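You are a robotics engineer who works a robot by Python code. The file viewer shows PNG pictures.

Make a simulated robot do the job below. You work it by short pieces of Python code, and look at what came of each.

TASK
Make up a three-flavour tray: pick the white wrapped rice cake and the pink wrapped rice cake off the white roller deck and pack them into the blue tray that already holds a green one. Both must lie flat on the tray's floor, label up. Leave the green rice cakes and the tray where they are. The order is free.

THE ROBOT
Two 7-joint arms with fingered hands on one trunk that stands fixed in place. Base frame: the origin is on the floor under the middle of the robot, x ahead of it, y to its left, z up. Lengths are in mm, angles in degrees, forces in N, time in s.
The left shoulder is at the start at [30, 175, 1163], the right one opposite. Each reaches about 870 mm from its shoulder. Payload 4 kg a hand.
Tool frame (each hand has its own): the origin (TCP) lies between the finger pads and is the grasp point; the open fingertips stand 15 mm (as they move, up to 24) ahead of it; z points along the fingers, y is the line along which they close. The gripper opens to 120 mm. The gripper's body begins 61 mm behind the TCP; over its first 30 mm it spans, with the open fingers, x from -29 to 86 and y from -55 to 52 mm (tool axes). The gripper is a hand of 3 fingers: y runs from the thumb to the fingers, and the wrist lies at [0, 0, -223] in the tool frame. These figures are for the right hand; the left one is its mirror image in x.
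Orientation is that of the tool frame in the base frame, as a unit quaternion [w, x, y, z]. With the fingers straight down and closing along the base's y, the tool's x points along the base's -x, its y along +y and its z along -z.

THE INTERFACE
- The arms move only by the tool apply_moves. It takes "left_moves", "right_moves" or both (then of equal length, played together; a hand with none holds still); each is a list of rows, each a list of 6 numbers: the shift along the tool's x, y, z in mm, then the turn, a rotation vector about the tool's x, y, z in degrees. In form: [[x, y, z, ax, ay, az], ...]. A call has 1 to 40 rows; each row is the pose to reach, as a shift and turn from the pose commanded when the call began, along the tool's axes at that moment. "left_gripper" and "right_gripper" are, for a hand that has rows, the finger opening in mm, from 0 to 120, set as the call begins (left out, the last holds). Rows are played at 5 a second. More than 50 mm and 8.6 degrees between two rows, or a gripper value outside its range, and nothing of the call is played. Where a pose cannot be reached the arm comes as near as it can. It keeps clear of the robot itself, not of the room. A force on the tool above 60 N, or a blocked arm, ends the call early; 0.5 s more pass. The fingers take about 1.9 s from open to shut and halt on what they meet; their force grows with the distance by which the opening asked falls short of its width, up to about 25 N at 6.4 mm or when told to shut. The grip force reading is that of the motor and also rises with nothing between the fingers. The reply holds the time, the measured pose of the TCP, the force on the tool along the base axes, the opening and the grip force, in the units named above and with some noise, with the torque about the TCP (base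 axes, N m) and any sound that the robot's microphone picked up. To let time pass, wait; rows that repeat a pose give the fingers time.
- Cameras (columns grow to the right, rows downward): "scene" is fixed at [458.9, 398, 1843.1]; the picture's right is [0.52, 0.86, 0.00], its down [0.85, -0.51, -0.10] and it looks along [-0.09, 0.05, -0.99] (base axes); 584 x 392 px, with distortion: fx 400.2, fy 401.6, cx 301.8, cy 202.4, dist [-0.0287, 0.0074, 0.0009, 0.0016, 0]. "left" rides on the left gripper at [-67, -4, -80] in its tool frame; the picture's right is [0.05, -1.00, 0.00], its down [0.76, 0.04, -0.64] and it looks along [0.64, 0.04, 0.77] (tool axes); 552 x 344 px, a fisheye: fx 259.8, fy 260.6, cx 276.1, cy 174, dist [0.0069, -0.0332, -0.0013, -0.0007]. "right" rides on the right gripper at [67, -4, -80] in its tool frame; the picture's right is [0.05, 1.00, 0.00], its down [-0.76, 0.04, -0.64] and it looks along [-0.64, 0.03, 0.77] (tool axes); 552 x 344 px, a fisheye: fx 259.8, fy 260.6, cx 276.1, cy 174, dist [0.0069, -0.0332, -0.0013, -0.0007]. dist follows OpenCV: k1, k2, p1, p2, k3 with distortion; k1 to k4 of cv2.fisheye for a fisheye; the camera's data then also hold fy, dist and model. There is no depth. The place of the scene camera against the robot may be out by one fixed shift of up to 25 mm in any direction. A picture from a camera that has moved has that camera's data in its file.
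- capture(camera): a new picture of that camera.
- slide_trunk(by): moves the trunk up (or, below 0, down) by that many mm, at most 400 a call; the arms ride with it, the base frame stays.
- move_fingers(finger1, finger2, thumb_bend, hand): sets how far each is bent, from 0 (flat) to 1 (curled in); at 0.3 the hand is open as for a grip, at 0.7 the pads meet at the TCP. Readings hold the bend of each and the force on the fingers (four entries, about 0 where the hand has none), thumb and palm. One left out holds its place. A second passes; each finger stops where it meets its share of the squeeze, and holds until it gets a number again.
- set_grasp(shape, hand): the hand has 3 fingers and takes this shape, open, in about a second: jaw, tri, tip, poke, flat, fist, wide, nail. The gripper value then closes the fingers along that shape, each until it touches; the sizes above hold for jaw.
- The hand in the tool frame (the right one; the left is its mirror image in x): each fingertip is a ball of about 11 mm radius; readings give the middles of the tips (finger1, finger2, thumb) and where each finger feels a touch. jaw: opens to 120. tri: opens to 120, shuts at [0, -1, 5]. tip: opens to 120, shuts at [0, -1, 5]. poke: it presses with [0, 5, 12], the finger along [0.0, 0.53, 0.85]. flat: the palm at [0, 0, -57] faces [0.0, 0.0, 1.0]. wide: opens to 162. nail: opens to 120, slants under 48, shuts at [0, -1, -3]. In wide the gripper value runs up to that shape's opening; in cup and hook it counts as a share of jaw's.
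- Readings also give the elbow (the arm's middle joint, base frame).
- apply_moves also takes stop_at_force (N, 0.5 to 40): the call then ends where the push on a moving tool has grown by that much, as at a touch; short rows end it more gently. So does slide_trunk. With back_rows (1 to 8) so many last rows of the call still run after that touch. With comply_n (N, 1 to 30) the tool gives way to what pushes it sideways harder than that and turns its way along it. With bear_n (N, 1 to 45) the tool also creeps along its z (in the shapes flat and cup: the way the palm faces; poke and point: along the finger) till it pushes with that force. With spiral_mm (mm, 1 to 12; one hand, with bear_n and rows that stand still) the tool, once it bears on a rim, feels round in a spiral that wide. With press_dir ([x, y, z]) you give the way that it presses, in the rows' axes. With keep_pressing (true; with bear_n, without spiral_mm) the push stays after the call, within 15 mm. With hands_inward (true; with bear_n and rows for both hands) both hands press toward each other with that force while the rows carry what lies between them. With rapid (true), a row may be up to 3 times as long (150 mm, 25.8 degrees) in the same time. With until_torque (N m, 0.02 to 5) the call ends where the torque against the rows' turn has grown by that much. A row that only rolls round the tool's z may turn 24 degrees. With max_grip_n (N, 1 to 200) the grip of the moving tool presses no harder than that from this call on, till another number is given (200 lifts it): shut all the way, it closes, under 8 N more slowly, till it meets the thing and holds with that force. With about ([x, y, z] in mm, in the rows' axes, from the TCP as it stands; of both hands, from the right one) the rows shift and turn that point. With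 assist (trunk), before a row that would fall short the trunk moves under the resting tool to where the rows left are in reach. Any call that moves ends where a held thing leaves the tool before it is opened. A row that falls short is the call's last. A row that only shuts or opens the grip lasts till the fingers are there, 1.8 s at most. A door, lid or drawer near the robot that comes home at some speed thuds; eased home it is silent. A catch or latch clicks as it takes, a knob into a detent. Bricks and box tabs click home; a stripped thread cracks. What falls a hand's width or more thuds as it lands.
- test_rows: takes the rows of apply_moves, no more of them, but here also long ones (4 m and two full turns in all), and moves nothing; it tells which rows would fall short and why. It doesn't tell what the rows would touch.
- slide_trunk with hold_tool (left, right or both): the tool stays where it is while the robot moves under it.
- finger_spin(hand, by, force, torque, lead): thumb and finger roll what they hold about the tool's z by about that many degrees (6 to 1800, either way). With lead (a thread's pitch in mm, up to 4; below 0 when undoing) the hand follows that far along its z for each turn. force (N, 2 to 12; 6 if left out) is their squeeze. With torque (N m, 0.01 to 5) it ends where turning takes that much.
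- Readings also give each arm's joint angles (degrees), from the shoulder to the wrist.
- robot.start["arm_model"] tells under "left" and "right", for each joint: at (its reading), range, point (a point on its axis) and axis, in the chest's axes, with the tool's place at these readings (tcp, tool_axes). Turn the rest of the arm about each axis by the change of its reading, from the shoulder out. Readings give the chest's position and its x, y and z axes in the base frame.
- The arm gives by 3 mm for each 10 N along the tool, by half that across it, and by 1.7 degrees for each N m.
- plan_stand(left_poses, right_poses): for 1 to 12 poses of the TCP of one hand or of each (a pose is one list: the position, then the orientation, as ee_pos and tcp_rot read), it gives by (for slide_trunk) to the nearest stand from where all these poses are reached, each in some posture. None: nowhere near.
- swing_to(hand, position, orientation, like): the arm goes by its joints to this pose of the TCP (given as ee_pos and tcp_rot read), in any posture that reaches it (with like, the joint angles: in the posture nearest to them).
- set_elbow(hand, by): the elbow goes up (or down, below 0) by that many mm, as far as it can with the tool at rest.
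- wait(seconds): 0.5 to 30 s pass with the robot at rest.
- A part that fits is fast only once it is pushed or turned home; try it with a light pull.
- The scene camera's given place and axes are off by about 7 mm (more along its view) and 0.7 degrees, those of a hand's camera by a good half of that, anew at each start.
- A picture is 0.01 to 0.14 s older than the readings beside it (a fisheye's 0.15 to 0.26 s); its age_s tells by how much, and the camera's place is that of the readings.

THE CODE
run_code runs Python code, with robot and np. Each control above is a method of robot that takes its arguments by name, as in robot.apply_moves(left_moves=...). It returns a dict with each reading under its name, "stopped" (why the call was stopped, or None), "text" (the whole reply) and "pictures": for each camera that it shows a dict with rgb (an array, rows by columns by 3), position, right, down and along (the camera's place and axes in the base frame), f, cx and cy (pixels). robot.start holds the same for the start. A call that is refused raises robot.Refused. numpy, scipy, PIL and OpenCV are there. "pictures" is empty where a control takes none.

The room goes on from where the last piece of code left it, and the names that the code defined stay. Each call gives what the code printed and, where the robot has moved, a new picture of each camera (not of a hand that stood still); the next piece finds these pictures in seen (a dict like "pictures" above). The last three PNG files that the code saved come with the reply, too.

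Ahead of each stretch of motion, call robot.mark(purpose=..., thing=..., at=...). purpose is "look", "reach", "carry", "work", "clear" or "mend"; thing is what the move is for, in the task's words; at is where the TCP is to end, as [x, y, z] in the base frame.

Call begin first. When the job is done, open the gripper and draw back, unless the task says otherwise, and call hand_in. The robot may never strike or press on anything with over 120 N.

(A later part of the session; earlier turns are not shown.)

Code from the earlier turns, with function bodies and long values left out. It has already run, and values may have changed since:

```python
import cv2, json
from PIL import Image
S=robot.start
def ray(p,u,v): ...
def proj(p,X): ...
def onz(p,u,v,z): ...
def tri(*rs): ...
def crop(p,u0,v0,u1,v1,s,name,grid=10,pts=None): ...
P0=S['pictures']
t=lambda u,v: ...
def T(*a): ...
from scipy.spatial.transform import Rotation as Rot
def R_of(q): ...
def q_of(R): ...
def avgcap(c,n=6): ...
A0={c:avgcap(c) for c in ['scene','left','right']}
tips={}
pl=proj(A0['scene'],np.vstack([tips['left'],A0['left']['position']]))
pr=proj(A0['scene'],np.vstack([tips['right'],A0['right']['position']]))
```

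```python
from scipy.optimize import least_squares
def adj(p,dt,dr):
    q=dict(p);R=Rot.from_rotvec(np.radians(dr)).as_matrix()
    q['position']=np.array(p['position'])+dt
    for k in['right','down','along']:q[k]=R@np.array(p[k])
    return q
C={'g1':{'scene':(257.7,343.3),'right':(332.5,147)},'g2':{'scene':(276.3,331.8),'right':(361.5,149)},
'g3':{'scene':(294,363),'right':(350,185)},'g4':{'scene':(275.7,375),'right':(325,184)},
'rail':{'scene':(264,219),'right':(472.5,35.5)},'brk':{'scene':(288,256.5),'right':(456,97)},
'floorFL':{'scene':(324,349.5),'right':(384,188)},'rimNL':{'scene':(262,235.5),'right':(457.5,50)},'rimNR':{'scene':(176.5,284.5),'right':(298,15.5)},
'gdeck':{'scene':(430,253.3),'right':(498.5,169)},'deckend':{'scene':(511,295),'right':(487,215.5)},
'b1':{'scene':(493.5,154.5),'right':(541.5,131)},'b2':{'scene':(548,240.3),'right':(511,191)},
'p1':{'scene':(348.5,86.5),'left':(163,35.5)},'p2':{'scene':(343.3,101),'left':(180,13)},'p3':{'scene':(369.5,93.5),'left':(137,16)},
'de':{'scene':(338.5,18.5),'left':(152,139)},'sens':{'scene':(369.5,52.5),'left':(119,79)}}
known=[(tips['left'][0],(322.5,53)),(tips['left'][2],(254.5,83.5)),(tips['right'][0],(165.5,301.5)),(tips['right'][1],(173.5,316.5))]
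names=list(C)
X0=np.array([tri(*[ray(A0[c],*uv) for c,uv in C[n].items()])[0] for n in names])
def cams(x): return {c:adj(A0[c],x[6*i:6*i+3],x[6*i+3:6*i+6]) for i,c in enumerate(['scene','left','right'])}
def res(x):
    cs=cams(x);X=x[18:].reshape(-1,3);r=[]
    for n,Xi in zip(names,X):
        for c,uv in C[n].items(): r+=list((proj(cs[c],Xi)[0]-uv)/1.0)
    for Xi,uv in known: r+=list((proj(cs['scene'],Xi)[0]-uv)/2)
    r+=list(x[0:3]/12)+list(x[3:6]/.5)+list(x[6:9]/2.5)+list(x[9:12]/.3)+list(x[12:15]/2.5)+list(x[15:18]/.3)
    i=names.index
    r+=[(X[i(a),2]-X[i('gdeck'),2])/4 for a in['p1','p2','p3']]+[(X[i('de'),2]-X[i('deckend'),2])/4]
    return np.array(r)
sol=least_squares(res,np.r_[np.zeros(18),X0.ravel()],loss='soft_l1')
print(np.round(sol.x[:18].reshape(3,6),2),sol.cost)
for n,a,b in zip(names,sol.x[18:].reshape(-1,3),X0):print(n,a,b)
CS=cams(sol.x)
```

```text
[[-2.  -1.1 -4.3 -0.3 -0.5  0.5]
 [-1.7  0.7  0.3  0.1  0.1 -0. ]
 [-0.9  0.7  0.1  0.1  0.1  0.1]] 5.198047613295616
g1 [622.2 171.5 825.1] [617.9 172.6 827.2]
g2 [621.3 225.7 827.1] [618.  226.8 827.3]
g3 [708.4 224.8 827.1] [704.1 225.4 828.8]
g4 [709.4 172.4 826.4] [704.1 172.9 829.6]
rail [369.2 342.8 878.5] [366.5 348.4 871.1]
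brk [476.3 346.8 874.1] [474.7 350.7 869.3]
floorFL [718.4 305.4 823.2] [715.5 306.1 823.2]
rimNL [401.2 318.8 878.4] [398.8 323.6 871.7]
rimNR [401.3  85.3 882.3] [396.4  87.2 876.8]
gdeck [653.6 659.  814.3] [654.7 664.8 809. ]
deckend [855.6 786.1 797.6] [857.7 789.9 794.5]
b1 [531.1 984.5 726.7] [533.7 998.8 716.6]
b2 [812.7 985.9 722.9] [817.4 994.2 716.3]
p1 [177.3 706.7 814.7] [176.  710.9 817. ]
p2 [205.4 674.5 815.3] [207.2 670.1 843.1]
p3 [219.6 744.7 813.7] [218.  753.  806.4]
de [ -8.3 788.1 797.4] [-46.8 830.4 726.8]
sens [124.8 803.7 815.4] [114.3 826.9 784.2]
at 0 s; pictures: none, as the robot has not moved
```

```python
sc=CS['scene']
def rect(p,uvs,z):
    Q=np.array([onz(p,u,v,z) for u,v in uvs]);c=Q.mean(0)
    a=(Q[1]-Q[0]+Q[2]-Q[3])/2;b=(Q[3]-Q[0]+Q[2]-Q[1])/2
    return c,np.linalg.norm(a),np.linalg.norm(b),np.degrees(np.arctan2(a[1],a[0])),np.degrees(np.arctan2(b[1],b[0]))
print('pink',rect(sc,[(348.5,86.5),(369.7,93.3),(365.3,108.7),(343.3,101)],815))
print('white',rect(sc,[(378.7,152.3),(394.3,136.8),(406.5,149),(390.8,164.8)],815))
print('white wrap',rect(sc,[(373,155.5),(396,133),(410.5,147.5),(387.5,170.7)],808))
print('green',rect(sc,[(257.7,343.3),(275.7,375),(294,363),(276.3,331.8)],826))
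for uv in [(188,284.5),(261.5,241),(324,349.5),(249,392)]: print(onz(sc,*uv,820))
for uv in [(178,286),(261,237),(330,357)]: print('rim in',onz(sc,*uv,880))
for uv in [(380,80),(421,152),(427,153)]: print('deck edge',onz(sc,*uv,800))
def Rdown(yaw,tilt=0,tdir=0):
    # yaw: turn about base z from the start orientation; tilt leans the fingers toward heading tdir
    R=Rot.from_euler('z',yaw,degrees=True).as_matrix()@np.diag([-1.,1,-1])
    ax=np.array([np.sin(np.radians(tdir)),-np.cos(np.radians(tdir)),0])
    return Rot.from_rotvec(np.radians(tilt)*ax).as_matrix()@R
def pose(p,R): return list(map(float,p))+list(map(float,q_of(R)))
for nm,p,yw in[('pink',[212,709,812],42),('pink',[212,709,812],42-180),('white',[375,712,812],104),('white',[375,712,812],104-180),('t1',[560,240,832],0),('t1',[560,240,832],90),('t1',[480,240,832],0),('t1',[560,200,832],90)]:
    print(nm,yw,robot.plan_stand(left_poses=[pose(p,Rdown(yw))])['text'])
```

```text
pink (array([212.4, 709.9, 815. ]), np.float64(60.00676215952), np.float64(42.71992036540923), np.float64(40.25014659412817), np.float64(-48.705291259666865))
white (array([381.8, 715.9, 815. ]), np.float64(58.731445383524054), np.float64(44.90591630798204), np.float64(104.09054790699125), np.float64(12.895104554948722))
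white wrap (array([382.3, 715. , 808. ]), np.float64(86.57415445942289), np.float64(54.15331671914586), np.float64(103.90544984312618), np.float64(12.689974538418582))
green (array([665.3, 198.6, 826. ]), np.float64(87.47296651657219), np.float64(53.54231956625492), np.float64(-0.23906157261256725), np.float64(91.25922476755105))
[409.1  91.5 820. ]
[409.6 306.  820. ]
[719.5 304.8 820. ]
[713.1  93.  820. ]
rim in [402.8  87.2 880. ]
rim in [403.6 315.  880. ]
rim in [725.8 313.5 880. ]
deck edge [199.7 793.6 800. ]
deck edge [421.9 783.5 800. ]
deck edge [432.2 795.7 800. ]
pink 42 by: -100.0
pink -138 by: -100.0
white 104 by: None
white -76 by: None
t1 0 by: -100.0
t1 90 by: -100.0
t1 0 by: 0.0
t1 90 by: -100.0
at 0 s; pictures: scene
```

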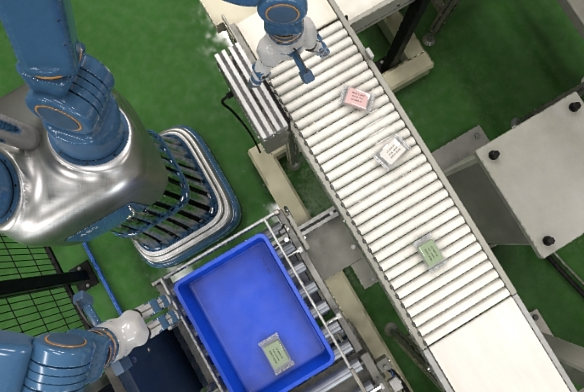

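```python
last=S
def rows_to(p0,R0,poses):
    out=[]
    for p,R in poses:
        out.append(list(map(float,R0.T@(np.array(p)-p0)))+list(map(float,np.degrees(Rot.from_matrix(R0.T@R).as_rotvec()))))
    return out
pL=np.array(S['left_ee_pos']);RL=R_of(S['left_tcp_rot'])
for nm,p,R in[('pink',[212,709,812],Rdown(41)),('t',[560,240,832],Rdown(0)),('t',[520,240,832],Rdown(0))]:
    print(nm,robot.test_rows(left_moves=rows_to(pL,RL,[(np.array(p)+[0,0,150],R),(p,R)]))['text'])
for tilt in[5,10,15,20,25,30]:
    for td in [104,80,57]:
        print(tilt,td,[robot.plan_stand(left_poses=[pose([382,716,812],Rdown(yw,tilt,td))])['text'] for yw in(104,-76)])
```

```text
pink every row is in reach
left fingertips at the last pose, as now bent (base frame): [[175.0, 773.0, 806.0], [153.0, 753.0, 806.0], [258.0, 655.0, 808.0]]
t every row is in reach
left fingertips at the last pose, as now bent (base frame): [[574.0, 311.0, 826.0], [544.0, 311.0, 826.0], [559.0, 168.0, 828.0]]
t every row is in reach
left fingertips at the last pose, as now bent (base frame): [[534.0, 311.0, 826.0], [504.0, 311.0, 826.0], [519.0, 168.0, 828.0]]
5 104 ['by: None', 'by: None']
5 80 ['by: None', 'by: None']
5 57 ['by: None', 'by: None']
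10 104 ['by: None', 'by: None']
10 80 ['by: -100.0', 'by: -100.0']
10 57 ['by: -100.0', 'by: -100.0']
15 104 ['by: -100.0', 'by: -100.0']
15 80 ['by: -100.0', 'by: -100.0']
15 57 ['by: -100.0', 'by: -100.0']
20 104 ['by: -100.0', 'by: -100.0']
20 80 ['by: -100.0', 'by: -100.0']
20 57 ['by: -100.0', 'by: -100.0']
25 104 ['by: -100.0', 'by: -100.0']
25 80 ['by: -100.0', 'by: -100.0']
25 57 ['by: -100.0', 'by: -100.0']
30 104 ['by: -100.0', 'by: -100.0']
30 80 ['by: -100.0', 'by: -100.0']
30 57 ['by: -100.0', 'by: -100.0']
at 0 s; pictures: scene
```

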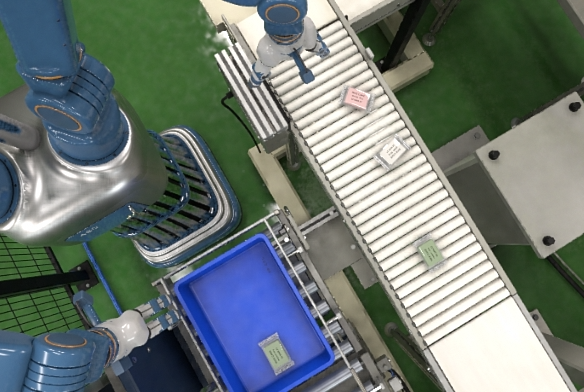

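```python
for yw in(104,-76):
  for tilt,td in[(10,57),(12,80),(15,104),(15,80),(15,57),(20,104),(20,80),(25,104)]:
    R=Rdown(yw,tilt,td);p=np.array([382,716,812.]);w=p-223*R[:,2]
    r=robot.test_rows(left_moves=rows_to(pL,RL,[(p-120*R[:,2],R),(p,R)]))['text']
    print(yw,tilt,td,round(np.linalg.norm(w-[30,175,1163])),r.split('\nleft fingertips')[0])
```

```text
104 10 57 621 every row is in reach
104 12 80 618 every row is in reach
104 15 104 623 every row is in reach
104 15 80 608 every row is in reach
104 15 57 603 every row is in reach
104 20 104 613 every row is in reach
104 20 80 593 every row is in reach
104 25 104 604 every row is in reach
-76 10 57 621 every row is in reach
-76 12 80 618 every row is in reach
-76 15 104 623 every row is in reach
-76 15 80 608 every row is in reach
-76 15 57 603 every row is in reach
-76 20 104 613 every row is in reach
-76 20 80 593 every row is in reach
-76 25 104 604 every row is in reach
at 0 s; pictures: scene
```

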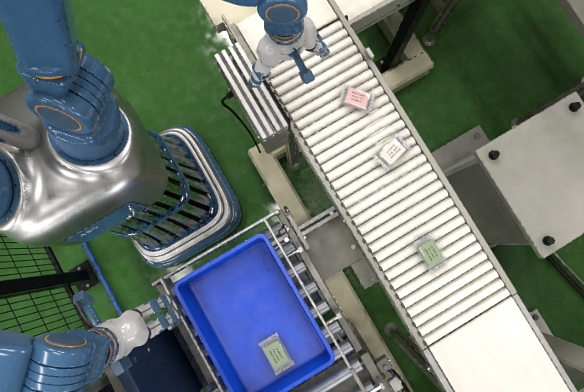

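```python
from scipy.spatial.transform import Slerp
from scipy.interpolate import PchipInterpolator, CubicSpline
cmd={'p':pL.copy(),'R':RL.copy()}
def path(p0,R0,way,R1,step=38,astep=6.5,rot_span=(0,1),nmin=3):
    # smooth path through way points with eased start and end
    P=np.array([p0]+[np.array(w,float) for w in way]);s=np.r_[0,np.cumsum(np.linalg.norm(np.diff(P,axis=0),axis=1))]
    f=PchipInterpolator(s/s[-1],P);uu=np.linspace(0,1,400);D=np.r_[0,np.cumsum(np.linalg.norm(np.diff(f(uu),axis=0),axis=1))]
    sl=Slerp([0,1],Rot.from_matrix([R0,R1]))
    for n in range(nmin,41):
        tt=np.arange(n+1)/n;a=min(.5,max(.25,1.5/n));vm=1/(1-a)
        e=np.where(tt<a,vm*tt**2/(2*a),np.where(tt>1-a,1-vm*(1-tt)**2/(2*a),vm*(tt-a/2)))
        ps=f(np.interp(e*D[-1],D,uu));Rs=sl(np.clip((e-rot_span[0])/(rot_span[1]-rot_span[0]),0,1))
        if np.linalg.norm(np.diff(ps,axis=0),axis=1).max()<=step and np.degrees((Rs[:-1].inv()*Rs[1:]).magnitude()).max()<=astep: break
    return [(ps[i],Rs[i].as_matrix()) for i in range(1,n+1)]
def show(r):
    print('t',r['time_s'],'stopped',r['stopped'])
    for k in['left_ee_pos','left_tcp_rot','left_contact_force','left_moment','left_grip_width','left_gripper_force','left_finger forces','left_fingertips','left_joint angles','left_elbow','chest position']: print(' ',k,r.get(k))
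    R=R_of(r['left_tcp_rot']);print('  tips',(np.array(r['left_ee_pos'])+np.array(r['left_fingertips'])@R.T).round(1).tolist())
def go(poses,**kw):
    global last
    r=robot.apply_moves(left_moves=rows_to(cmd['p'],cmd['R'],poses),**kw);last=r
    if r['stopped']: cmd['p']=np.array(r['left_ee_pos']);cmd['R']=R_of(r['left_tcp_rot'])
    else: cmd['p']=np.array(poses[-1][0],float);cmd['R']=poses[-1][1]
    show(r);return r
ps=path(cmd['p'],cmd['R'],[[200,675,990],[212,710,900]],Rdown(41),rot_span=(0,.9))
print(len(ps),robot.test_rows(left_moves=rows_to(cmd['p'],cmd['R'],ps))['text'])
robot.mark(purpose='reach',thing='pink wrapped rice cake',at=[212,710,822])
r=go(ps,left_gripper=72)
print(r['text'])
A1={c:avgcap(c,4) for c in['scene','left']}
crop(A1['left'],150,0,400,200,5,'a.png',pts=proj(A1['left'],[[212.4,709.9,815]]))
```

```text
10 every row is in reach
left fingertips at the last pose, as now bent (base frame): [[175.0, 774.0, 894.0], [153.0, 754.0, 894.0], [258.0, 656.0, 896.0]]
t 2.5 stopped None
  left_ee_pos [212.0, 710.4, 896.6]
  left_tcp_rot [-0.001, -0.348, 0.937, 0.0]
  left_contact_force [0.2, 0.0, -0.1]
  left_moment [0.0, 0.01, -0.02]
  left_grip_width 71.5
  left_gripper_force 0.0
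  left_finger forces [0.1, 0.1, 0.0, 0.1, 0.1, 0.1]
  left_fingertips [[-15.6, 45.8, 5.0], [14.9, 45.8, 5.2], [0.2, -48.0, 2.8]]
  left_joint angles [57.1, 44.1, -24.5, 69.6, 14.1, 50.2, 51.2]
  left_elbow [156.6, 458.0, 1286.8]
  chest position [-0.3, -0.2, 1163.5]
  tips [[193.9, 755.3, 891.6], [170.8, 735.4, 891.5], [243.2, 673.9, 893.8]]
time_s: 2.5
left_ee_pos: [212.0, 710.4, 896.6]
left_tcp_rot: [-0.001, -0.348, 0.937, 0.0]
left_contact_force: [0.2, 0.0, -0.1]
left_moment: [0.0, 0.01, -0.02]
left_grip_width: 71.5
left_gripper_force: 0.0
left_shape: jaw
left_bend: [0.46, 0.46, 0.46]
left_finger forces: [0.1, 0.1, 0.0, 0.1, 0.1, 0.1]
left_fingertips: [[-15.6, 45.8, 5.0], [14.9, 45.8, 5.2], [0.2, -48.0, 2.8]]
left_joint angles: [57.1, 44.1, -24.5, 69.6, 14.1, 50.2, 51.2]
left_elbow: [156.6, 458.0, 1286.8]
right_ee_pos: [443.8, 61.0, 1117.3]
right_tcp_rot: [0.0, -0.001, 1.0, -0.001]
right_contact_force: [-0.2, -0.4, -0.6]
right_moment: [-0.03, 0.02, 0.03]
right_grip_width: 120.0
right_gripper_force: 0.0
right_shape: jaw
right_bend: [0.3, 0.3, 0.3]
right_finger forces: [0.1, 0.0, 0.0, 0.0, 0.1, 0.0]
right_fingertips: [[14.7, 70.2, 5.2], [-14.9, 69.6, 5.3], [0.0, -71.7, 2.5]]
right_joint angles: [-30.9, 37.9, 4.9, 88.9, -21.1, 66.8, -44.2]
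right_elbow: [227.5, -142.9, 1431.5]
left joints allow a turn about the tool's z of: [260.0, -140.0]
trunk travel left (down, up): [-225.0, 315.0]
chest position: [-0.3, -0.2, 1163.5]
chest axes: [[1.0, -0.0004, -0.0003], [0.0004, 1.0, -0.0001], [0.0003, 0.0001, 1.0]]
at 3 s; pictures: scene, left, a.png
```

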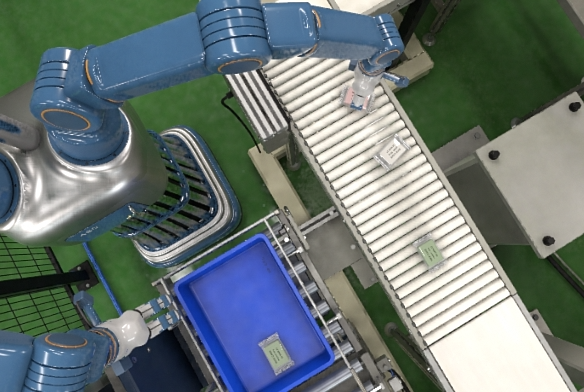

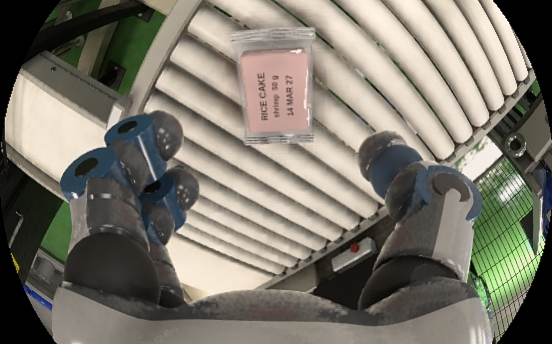

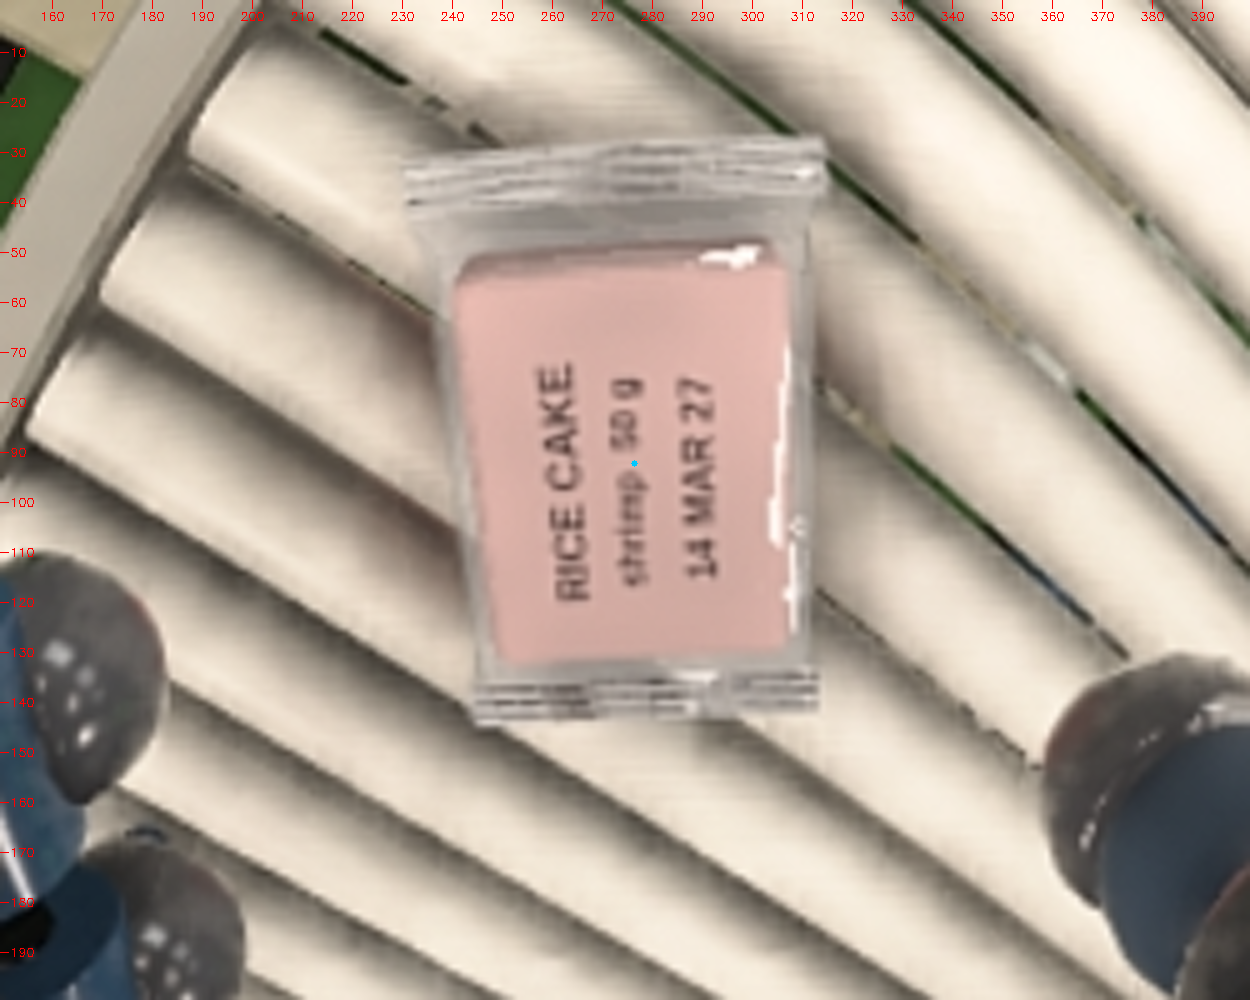

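```python
L0,L1=A0['left'],A1['left']
for a,b in[((163,35.5),(249.5,132.5)),((180.5,12.5),(308,129.5)),((136.5,16),(240.5,55.5)),((168.5,42.5),(244.5,145)),((191,17),(313.5,142)),((130,12.5),(230,31.5))]:
    print(tri(ray(L0,*a),ray(L1,*b)))
for z in(812,815,818):print(rect(L1,[(249.5,132.5),(240.5,55.5),(307,52.5),(308,129.5)],z))
print(rect(L1,[(244.5,145),(230,31.5),(314.5,26.5),(313.5,142)],808))
# roller gaps at the far rail
for uv in[(187.5,32),(169.5,60),(154.5,87)]:print([onz(L1,*uv,z) for z in(785,790,795)])
for uv in[(119,13.5),(122,28.5),(125,42.5),(128,57)]:print([onz(L0,*uv,z) for z in(785,790,795)])
crop(A1['left'],0,0,552,344,3,'a.png',grid=20)
```

```text
(array([178.7, 705.8, 816.7]), [2.3, 2.3])
(array([206.7, 673.5, 815.6]), [2.9, 2.9])
(array([220.8, 743.1, 816.2]), [1.4, 1.4])
(array([165.2, 701.2, 812.6]), [2.7, 2.7])
(array([197.6, 660.3, 809.8]), [1.6, 1.6])
(array([229.4, 757.4, 810. ]), [2.2, 2.2])
(array([210.1, 708.2, 812. ]), np.float64(58.24243523797893), np.float64(42.96302572862018), np.float64(41.153916179981834), np.float64(-49.22703049813468))
(array([211.1, 709. , 815. ]), np.float64(57.189861107172106), np.float64(42.18658550460902), np.float64(41.15391617998189), np.float64(-49.22703049813468))
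(array([212. , 709.7, 818. ]), np.float64(56.13728697636519), np.float64(41.41014528059778), np.float64(41.1539161799818), np.float64(-49.22703049813469))
(array([211. , 709.3, 808. ]), np.float64(88.45246065258765), np.float64(53.93925873902191), np.float64(40.825392258880626), np.float64(-49.106230239220054))
[array([204.2, 786.7, 785. ]), array([205.8, 785.8, 790. ]), array([207.4, 784.8, 795. ])]
[array([177., 788., 785.]), array([179.2, 787.1, 790. ]), array([181.5, 786.1, 795. ])]
[array([148.9, 788.9, 785. ]), array([151.8, 788. , 790. ]), array([154.8, 787. , 795. ])]
[array([237.3, 792.6, 785. ]), array([237.1, 789.4, 790. ]), array([236.9, 786.2, 795. ])]
[array([208.9, 791.9, 785. ]), array([209. , 788.7, 790. ]), array([209.2, 785.6, 795. ])]
[array([182.7, 791.6, 785. ]), array([183.1, 788.5, 790. ]), array([183.6, 785.3, 795. ])]
[array([155.6, 792.3, 785. ]), array([156.4, 789.1, 790. ]), array([157.2, 785.9, 795. ])]
at 3 s; pictures: a.png
```

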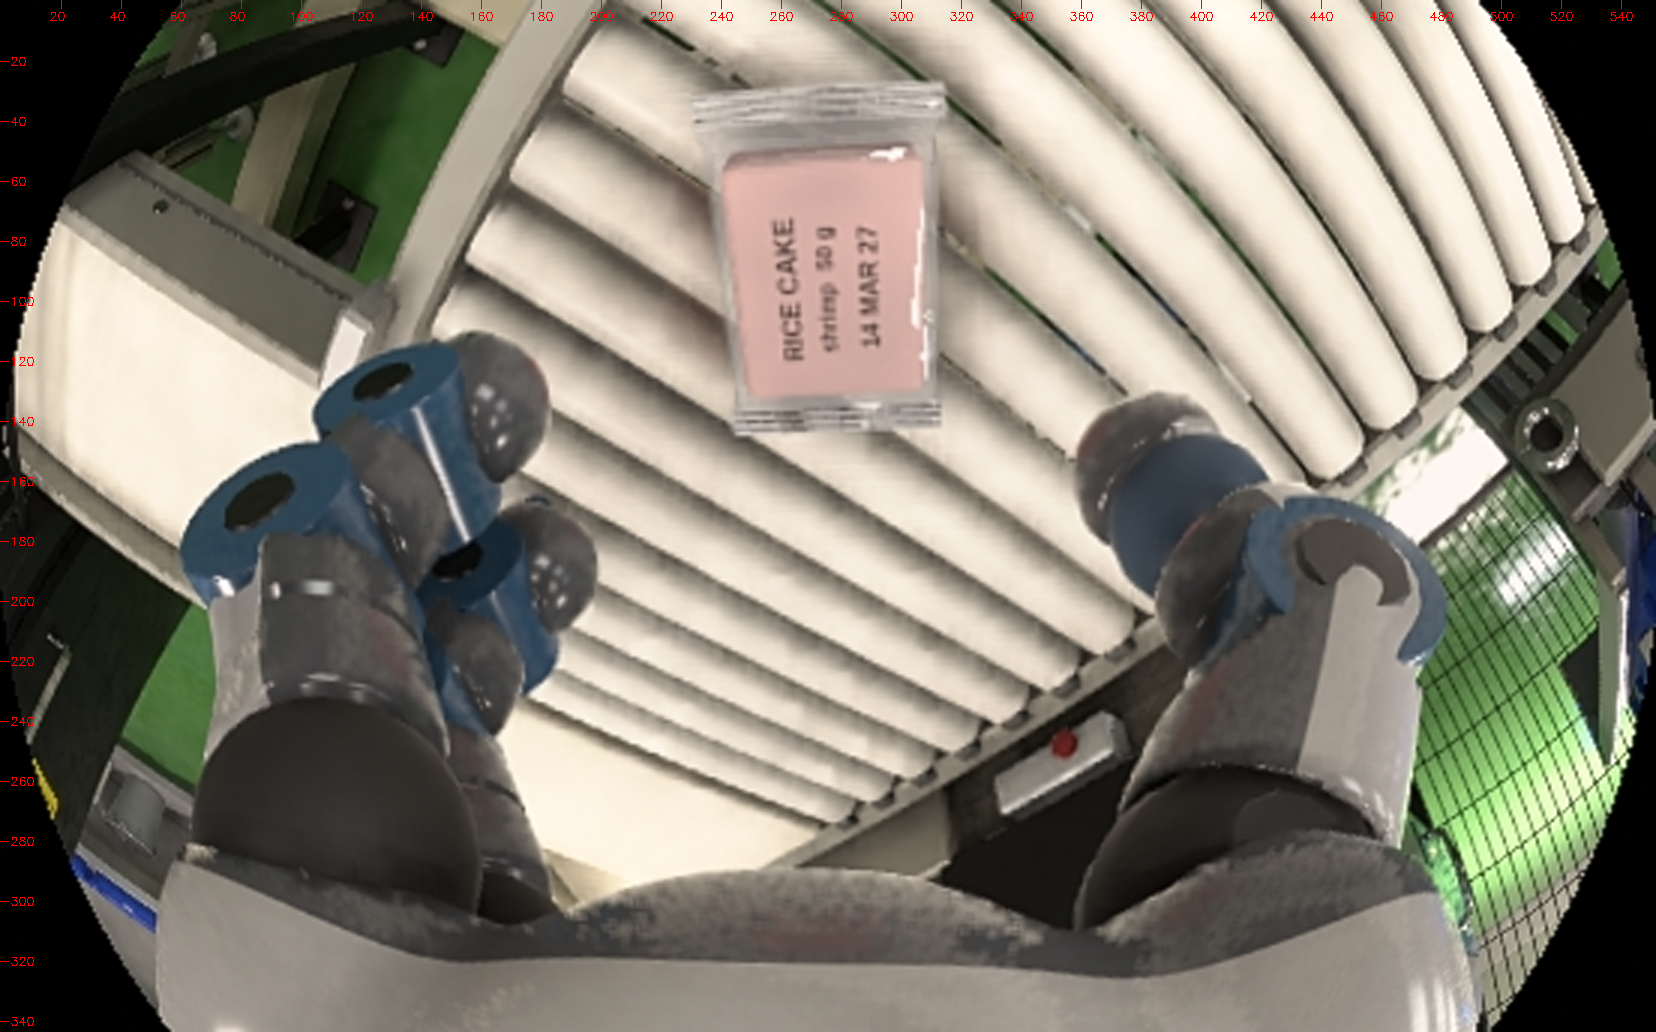

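```python
print(A1['left']['position'])
Rg=Rdown(41,1.5,131)
pg=np.array([211.3,709.2,0])+Rg[:,1]*[1,1,0]*1.0
robot.mark(purpose='reach',thing='pink wrapped rice cake',at=[pg[0],pg[1],817])
r=go(path(cmd['p'],cmd['R'],[pg+[0,0,828]],Rg,step=25))
r=go([(pg+[0,0,z],Rg) for z in(824,821,819,817,815.5,814,812.5,811)],stop_at_force=2.5)
print(r['text'][:300])
```

```text
[264.6 750.8 978. ]
t 4.5 stopped None
  left_ee_pos [209.4, 711.1, 827.4]
  left_tcp_rot [-0.007, -0.348, 0.937, 0.011]
  left_contact_force [0.2, -1.1, -0.6]
  left_moment [-0.04, -0.04, 0.05]
  left_grip_width 71.5
  left_gripper_force 0.0
  left_finger forces [0.0, 0.0, 0.0, 0.0, 0.0, 0.0]
  left_fingertips [[-15.6, 45.8, 5.0], [14.9, 45.8, 5.2], [0.2, -48.0, 2.8]]
  left_joint angles [58.9, 52.4, -23.7, 66.8, 15.4, 44.2, 51.2]
  left_elbow [165.3, 472.8, 1243.7]
  chest position [-0.2, -0.2, 1163.4]
  tips [[191.2, 756.0, 823.5], [168.1, 736.1, 823.5], [240.5, 674.7, 823.4]]
t 6.0 stopped stopped in row 5 (left hand): the force on the tool changed by as much as was asked; the commanded pose now lies on the row's line, as far along as the tool got
  left_ee_pos [208.7, 709.1, 818.0]
  left_tcp_rot [-0.007, -0.348, 0.937, 0.01]
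  left_contact_force [-0.7, 0.1, 1.2]
  left_moment [-0.02, 0.0, -0.01]
  left_grip_width 71.6
  left_gripper_force 0.0
  left_finger forces [0.0, 0.1, 0.0, 0.1, 0.6, 0.0]
  left_fingertips [[-15.6, 45.8, 5.0], [14.9, 45.8, 5.2], [0.2, -48.0, 2.8]]
  left_joint angles [59.3, 53.6, -23.3, 66.2, 15.7, 43.6, 51.0]
  left_elbow [161.9, 471.2, 1235.2]
  chest position [-0.3, -0.3, 1163.4]
  tips [[190.5, 754.0, 814.0], [167.4, 734.1, 814.0], [239.8, 672.7, 814.1]]
time_s: 6.0
left_ee_pos: [208.7, 709.1, 818.0]
left_tcp_rot: [-0.007, -0.348, 0.937, 0.01]
left_contact_force: [-0.7, 0.1, 1.2]
left_moment: [-0.02, 0.0, -0.01]
left_grip_width: 71.6
left_gripper_force: 0.0
left_shape: jaw
left_bend: [0.46, 0.46, 0.46]
left_finger forces: [0.0, 0.1, 0.0, 0.1, 0.6, 0
at 6 s; pictures: scene, left
```

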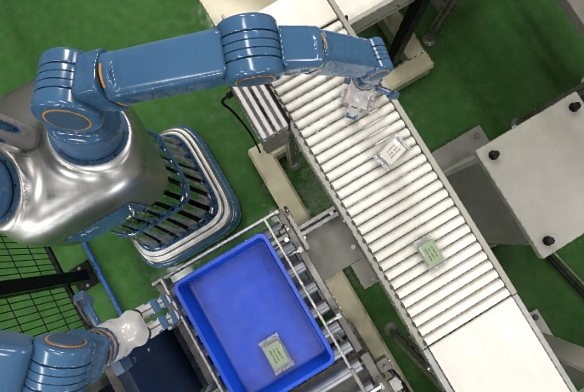

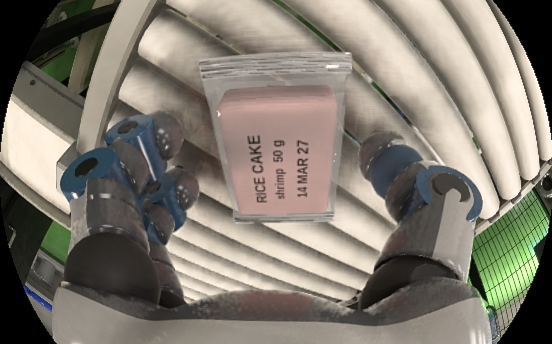

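```python
L2=avgcap('left',4)
print(L2['position'])
crop(L2,140,40,420,240,5,'a.png')
```

```text
[262.6 749.5 897.7]
at 6 s; pictures: a.png
```

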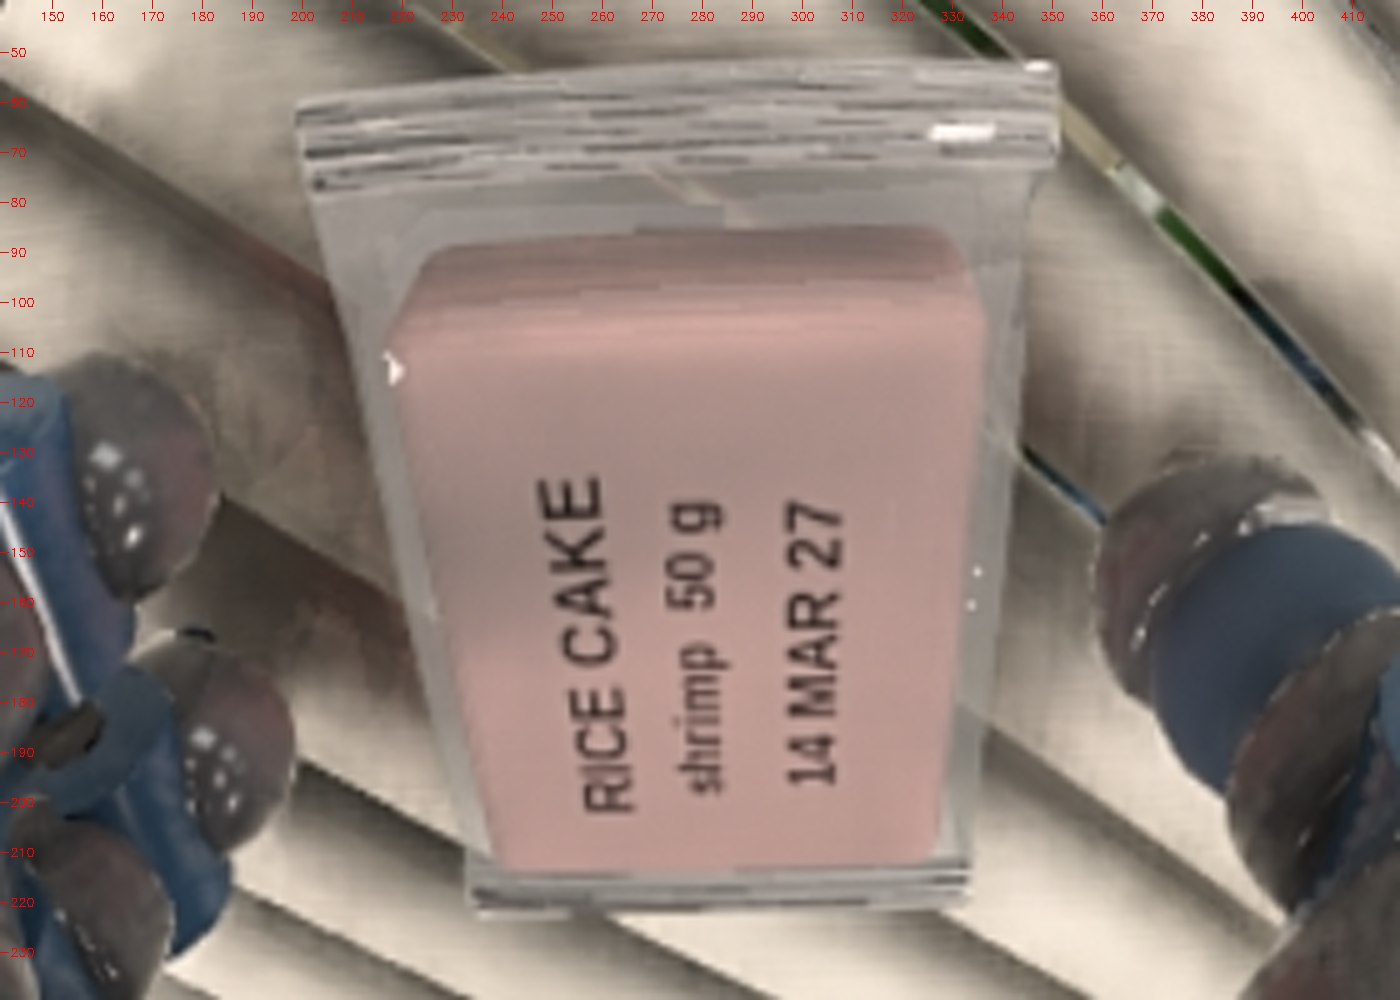

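```python
for nm,a,b in[('E',(257,73),(247.3,136)),('R',(267,119),(266,201.7)),('7',(285.7,75.3),(297,140.5)),('1',(292.5,114.5),(306,196.3)),('w1',(230,31.5),(198.5,60.5)),('w2',(314.3,26.7),(351,52)),('w3',(313.5,142),(333.5,221)),('w4',(244.5,145),(233.5,223)),('b1',(243.5,50.5),(224.5,90)),('b2',(303.5,47.5),(331,85))]:
    print(nm,tri(ray(L1,*a),ray(L2,*b)))
print(rect(L2,[(240,214),(218,108),(337,103),(327,212)],816))
```

```text
E (array([217.3, 729.2, 821.1]), [0.2, 0.2])
R (array([194.7, 704.5, 820.8]), [0.1, 0.1])
7 (array([226.7, 714.2, 820.6]), [0.4, 0.4])
1 (array([207.7, 692.9, 820.3]), [0.3, 0.3])
w1 (array([228.3, 758. , 814.6]), [0.1, 0.1])
w2 (array([261.5, 718. , 807.7]), [0.3, 0.3])
w3 (array([195.9, 661.3, 810.3]), [0.3, 0.3])
w4 (array([161.6, 702.3, 811.2]), [0.4, 0.4])
b1 (array([221.1, 744. , 807.8]), [0.3, 0.3])
b2 (array([246.2, 713.3, 804. ]), [0.2, 0.2])
(array([210.2, 709. , 816. ]), np.float64(56.003038615571214), np.float64(41.82277725757499), np.float64(40.99397841946311), np.float64(-48.919886439496395))
at 6 s; pictures: none, as the robot has not moved
```

```python
cmd['p']=np.array([pg[0],pg[1],818.0]);cmd['R']=Rg
r=go([(cmd['p'].copy(),Rg)],left_gripper=30,max_grip_n=12)
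print(r['text'])
```

```text
t 7.3 stopped None
  left_ee_pos [208.8, 709.0, 818.0]
  left_tcp_rot [-0.007, -0.348, 0.937, 0.011]
  left_contact_force [0.7, -0.2, 1.0]
  left_moment [0.01, 0.01, 0.02]
  left_grip_width 49.3
  left_gripper_force 12.0
  left_finger forces [4.5, 4.4, 0.1, 0.0, 9.2, 0.0]
  left_fingertips [[-14.8, 35.0, 4.3], [13.7, 34.6, 3.7], [0.3, -35.7, 3.1]]
  left_joint angles [59.2, 53.6, -23.4, 66.3, 15.7, 43.6, 51.0]
  left_elbow [166.0, 472.0, 1238.6]
  chest position [-0.3, -0.4, 1163.4]
  tips [[197.1, 745.2, 814.5], [175.8, 726.3, 815.3], [231.8, 681.8, 814.0]]
time_s: 7.3
left_ee_pos: [208.8, 709.0, 818.0]
left_tcp_rot: [-0.007, -0.348, 0.937, 0.011]
left_contact_force: [0.7, -0.2, 1.0]
left_mean force: [0.2, -0.13, 1.85]
left_moment: [0.01, 0.01, 0.02]
left_grip_width: 49.3
left_gripper_force: 12.0
left_shape: jaw
left_bend: [0.54, 0.54, 0.54]
left_finger forces: [4.5, 4.4, 0.1, 0.0, 9.2, 0.0]
left_fingertips: [[-14.8, 35.0, 4.3], [13.7, 34.6, 3.7], [0.3, -35.7, 3.1]]
left_touch: [[-16.0, 27.8, 8.2], [14.5, 27.3, 8.2], [-0.6, -28.6, 6.9]]
left_joint angles: [59.2, 53.6, -23.4, 66.3, 15.7, 43.6, 51.0]
left_elbow: [166.0, 472.0, 1238.6]
right_ee_pos: [443.8, 60.8, 1117.2]
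right_tcp_rot: [0.0, -0.001, 1.0, -0.001]
right_contact_force: [-1.1, 0.1, 0.0]
right_mean force: [-0.11, -0.14, 0.09]
right_moment: [0.0, 0.0, 0.0]
right_grip_width: 120.0
right_gripper_force: 0.0
right_shape: jaw
right_bend: [0.3, 0.3, 0.3]
right_finger forces: [0.0, 0.1, 0.0, 0.0, 0.0, 0.1]
right_fingertips: [[14.7, 70.2, 5.2], [-14.9, 69.6, 5.3], [0.0, -71.7, 2.5]]
right_joint angles: [-30.9, 37.9, 4.9, 88.9, -21.1, 66.8, -44.2]
right_elbow: [227.5, -142.9, 1431.5]
left joints allow a turn about the tool's z of: [260.0, -140.0]
trunk travel left (down, up): [-225.0, 315.0]
chest position: [-0.3, -0.4, 1163.4]
chest axes: [[1.0, -0.0003, -0.0003], [0.0003, 1.0, 0.0001], [0.0003, -0.0001, 1.0]]
at 7 s; pictures: scene, left
```

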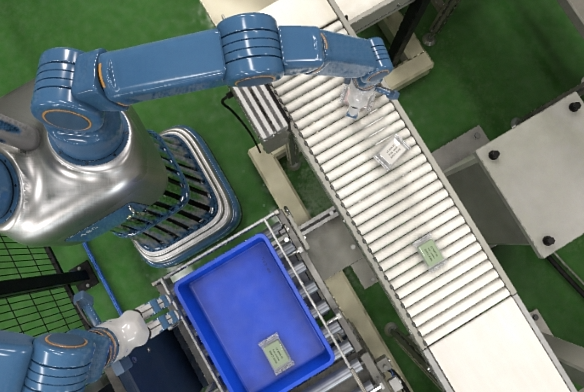

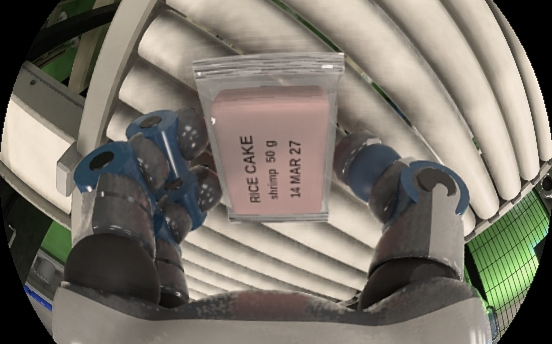

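```python
Lg=avgcap('left',3)
robot.mark(purpose='carry',thing='pink wrapped rice cake',at=[555,235,838])
r=go([(np.array([pg[0],pg[1],z]),Rg) for z in(821,829,842,858,872,880)])
print(r['left_touch'])
Lh=avgcap('left',3)
Image.fromarray(cv2.resize(np.hstack([Lg['rgb'][30:250,150:410],Lh['rgb'][30:250,150:410]]),None,fx=3,fy=3,interpolation=cv2.INTER_CUBIC)).save('a.png')
```

```text
t 8.8 stopped None
  left_ee_pos [208.6, 710.0, 881.7]
  left_tcp_rot [-0.006, -0.348, 0.937, 0.011]
  left_contact_force [0.3, -0.9, -0.2]
  left_moment [-0.01, -0.01, 0.0]
  left_grip_width 49.1
  left_gripper_force 11.7
  left_finger forces [4.5, 4.6, 0.0, 0.0, 9.3, 0.0]
  left_fingertips [[-14.8, 35.0, 4.3], [15.4, 33.5, 4.1], [0.3, -35.7, 3.1]]
  left_joint angles [56.6, 45.8, -25.3, 70.2, 14.1, 47.6, 51.5]
  left_elbow [163.8, 459.2, 1282.2]
  chest position [-0.3, -0.3, 1163.4]
  tips [[196.9, 746.2, 878.2], [175.0, 725.4, 878.5], [231.6, 682.8, 877.7]]
[[-14.4, 26.9, 7.6], [15.1, 27.1, 7.2], [0.0, -28.2, 6.8]]
at 9 s; pictures: scene, left, a.png
```

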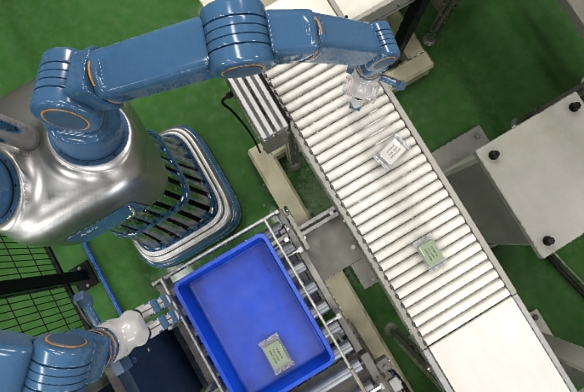

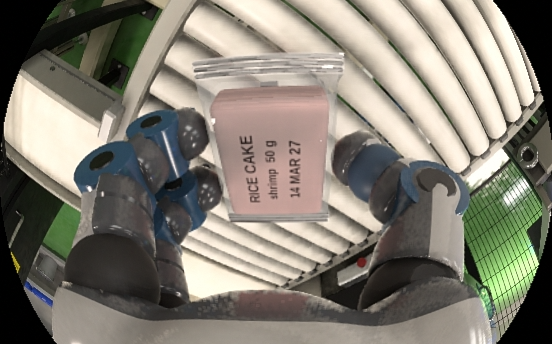

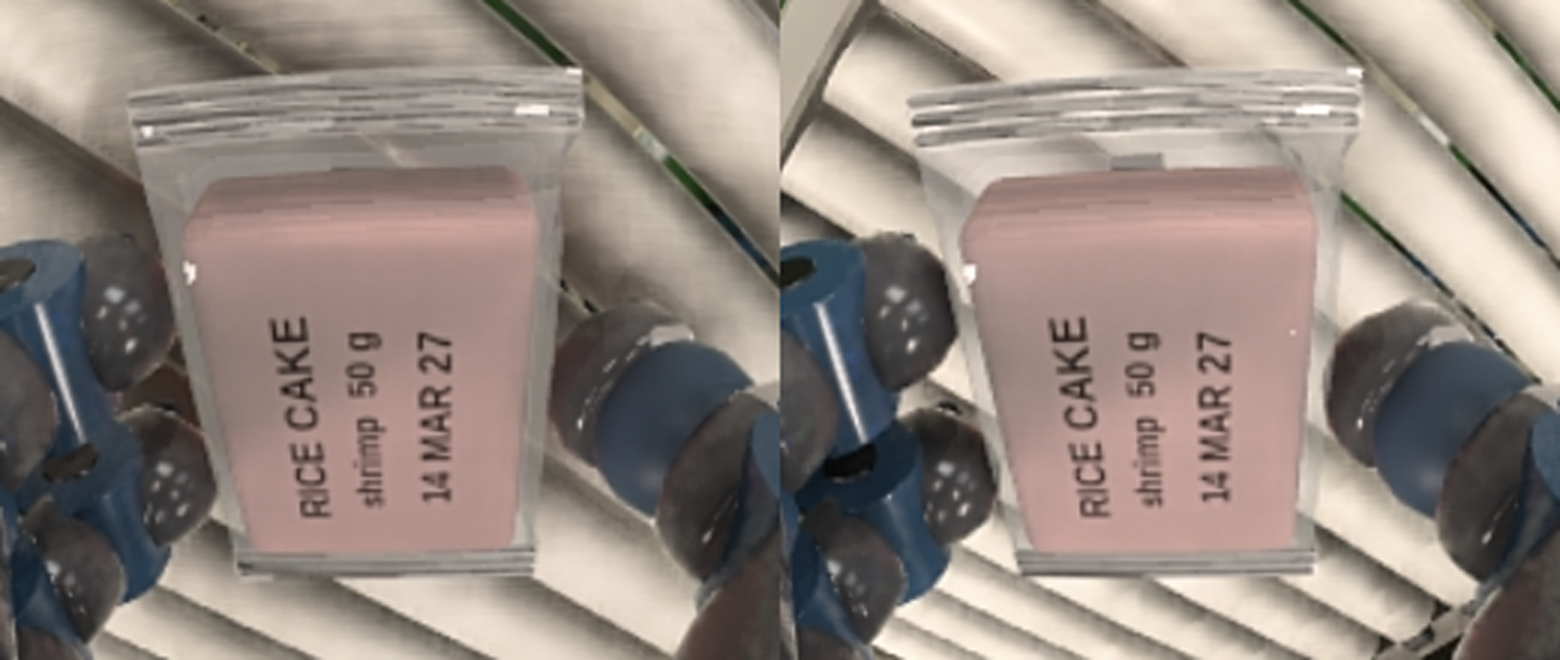

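```python
Rp=Rdown(0,1.5,90)
ps=path(cmd['p'],cmd['R'],[[262,655,940],[400,480,965],[525,300,950],[560,240,915],[565,232,868]],Rp,step=42,rot_span=(.05,.8))
print(len(ps),np.array([p for p,R in ps]))
tr=robot.test_rows(left_moves=rows_to(cmd['p'],cmd['R'],ps))['text'];print(tr)
if tr.startswith('every row'):
    robot.mark(purpose='carry',thing='pink wrapped rice cake',at=[565,232,838])
    r=go(ps)
    A3={c:avgcap(c,4) for c in['scene','left','right']}
    crop(A3['left'],0,0,552,344,3,'a.png',grid=20)
    crop(A3['right'],230,0,490,230,5,'b.png')
    crop(A3['scene'],325,70,425,180,10,'c.png')
```

```text
22 [[212.4 708.2 882.7]
 [217.7 702.8 890.9]
 [226.6 693.7 904.2]
 [239.6 679.9 921.8]
 [258.7 658.8 938.5]
 [283.9 629.4 947.3]
 [309.3 598.4 954. ]
 [334.3 566.7 959. ]
 [359.  534.7 962.6]
 [383.4 502.3 964.6]
 [407.6 469.7 964.9]
 [431.6 436.9 964.1]
 [455.2 403.9 962.3]
 [478.4 370.7 959.4]
 [501.1 337.2 955.6]
 [522.9 303.3 950.6]
 [542.5 270.5 940.2]
 [556.6 245.7 923.5]
 [562.7 235.7 900.9]
 [564.5 232.7 882.7]
 [565.  232.  871.7]
 [565.  232.  868. ]]
every row is in reach
left fingertips at the last pose, as now bent (base frame): [[579.0, 267.0, 864.0], [549.0, 266.0, 864.0], [564.0, 196.0, 863.0]]
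t 13.7 stopped None
  left_ee_pos [563.8, 232.2, 866.3]
  left_tcp_rot [-0.002, -0.001, 1.0, 0.013]
  left_contact_force [-0.1, 0.5, -0.4]
  left_moment [-0.03, -0.02, 0.03]
  left_grip_width 49.1
  left_gripper_force 11.9
  left_finger forces [4.4, 4.4, 0.0, 0.1, 8.7, 0.1]
  left_fingertips [[-15.1, 33.6, 3.5], [15.4, 33.5, 4.1], [0.3, -35.7, 3.1]]
  left_joint angles [-5.2, 60.2, -21.8, 78.6, -4.0, 41.2, 87.5]
  left_elbow [333.5, 207.9, 1296.1]
  chest position [0.0, -0.3, 1163.8]
  tips [[578.8, 265.9, 863.6], [548.3, 265.8, 863.1], [563.6, 196.6, 862.3]]
at 14 s; pictures: scene, left, a.png, b.png, c.png
```

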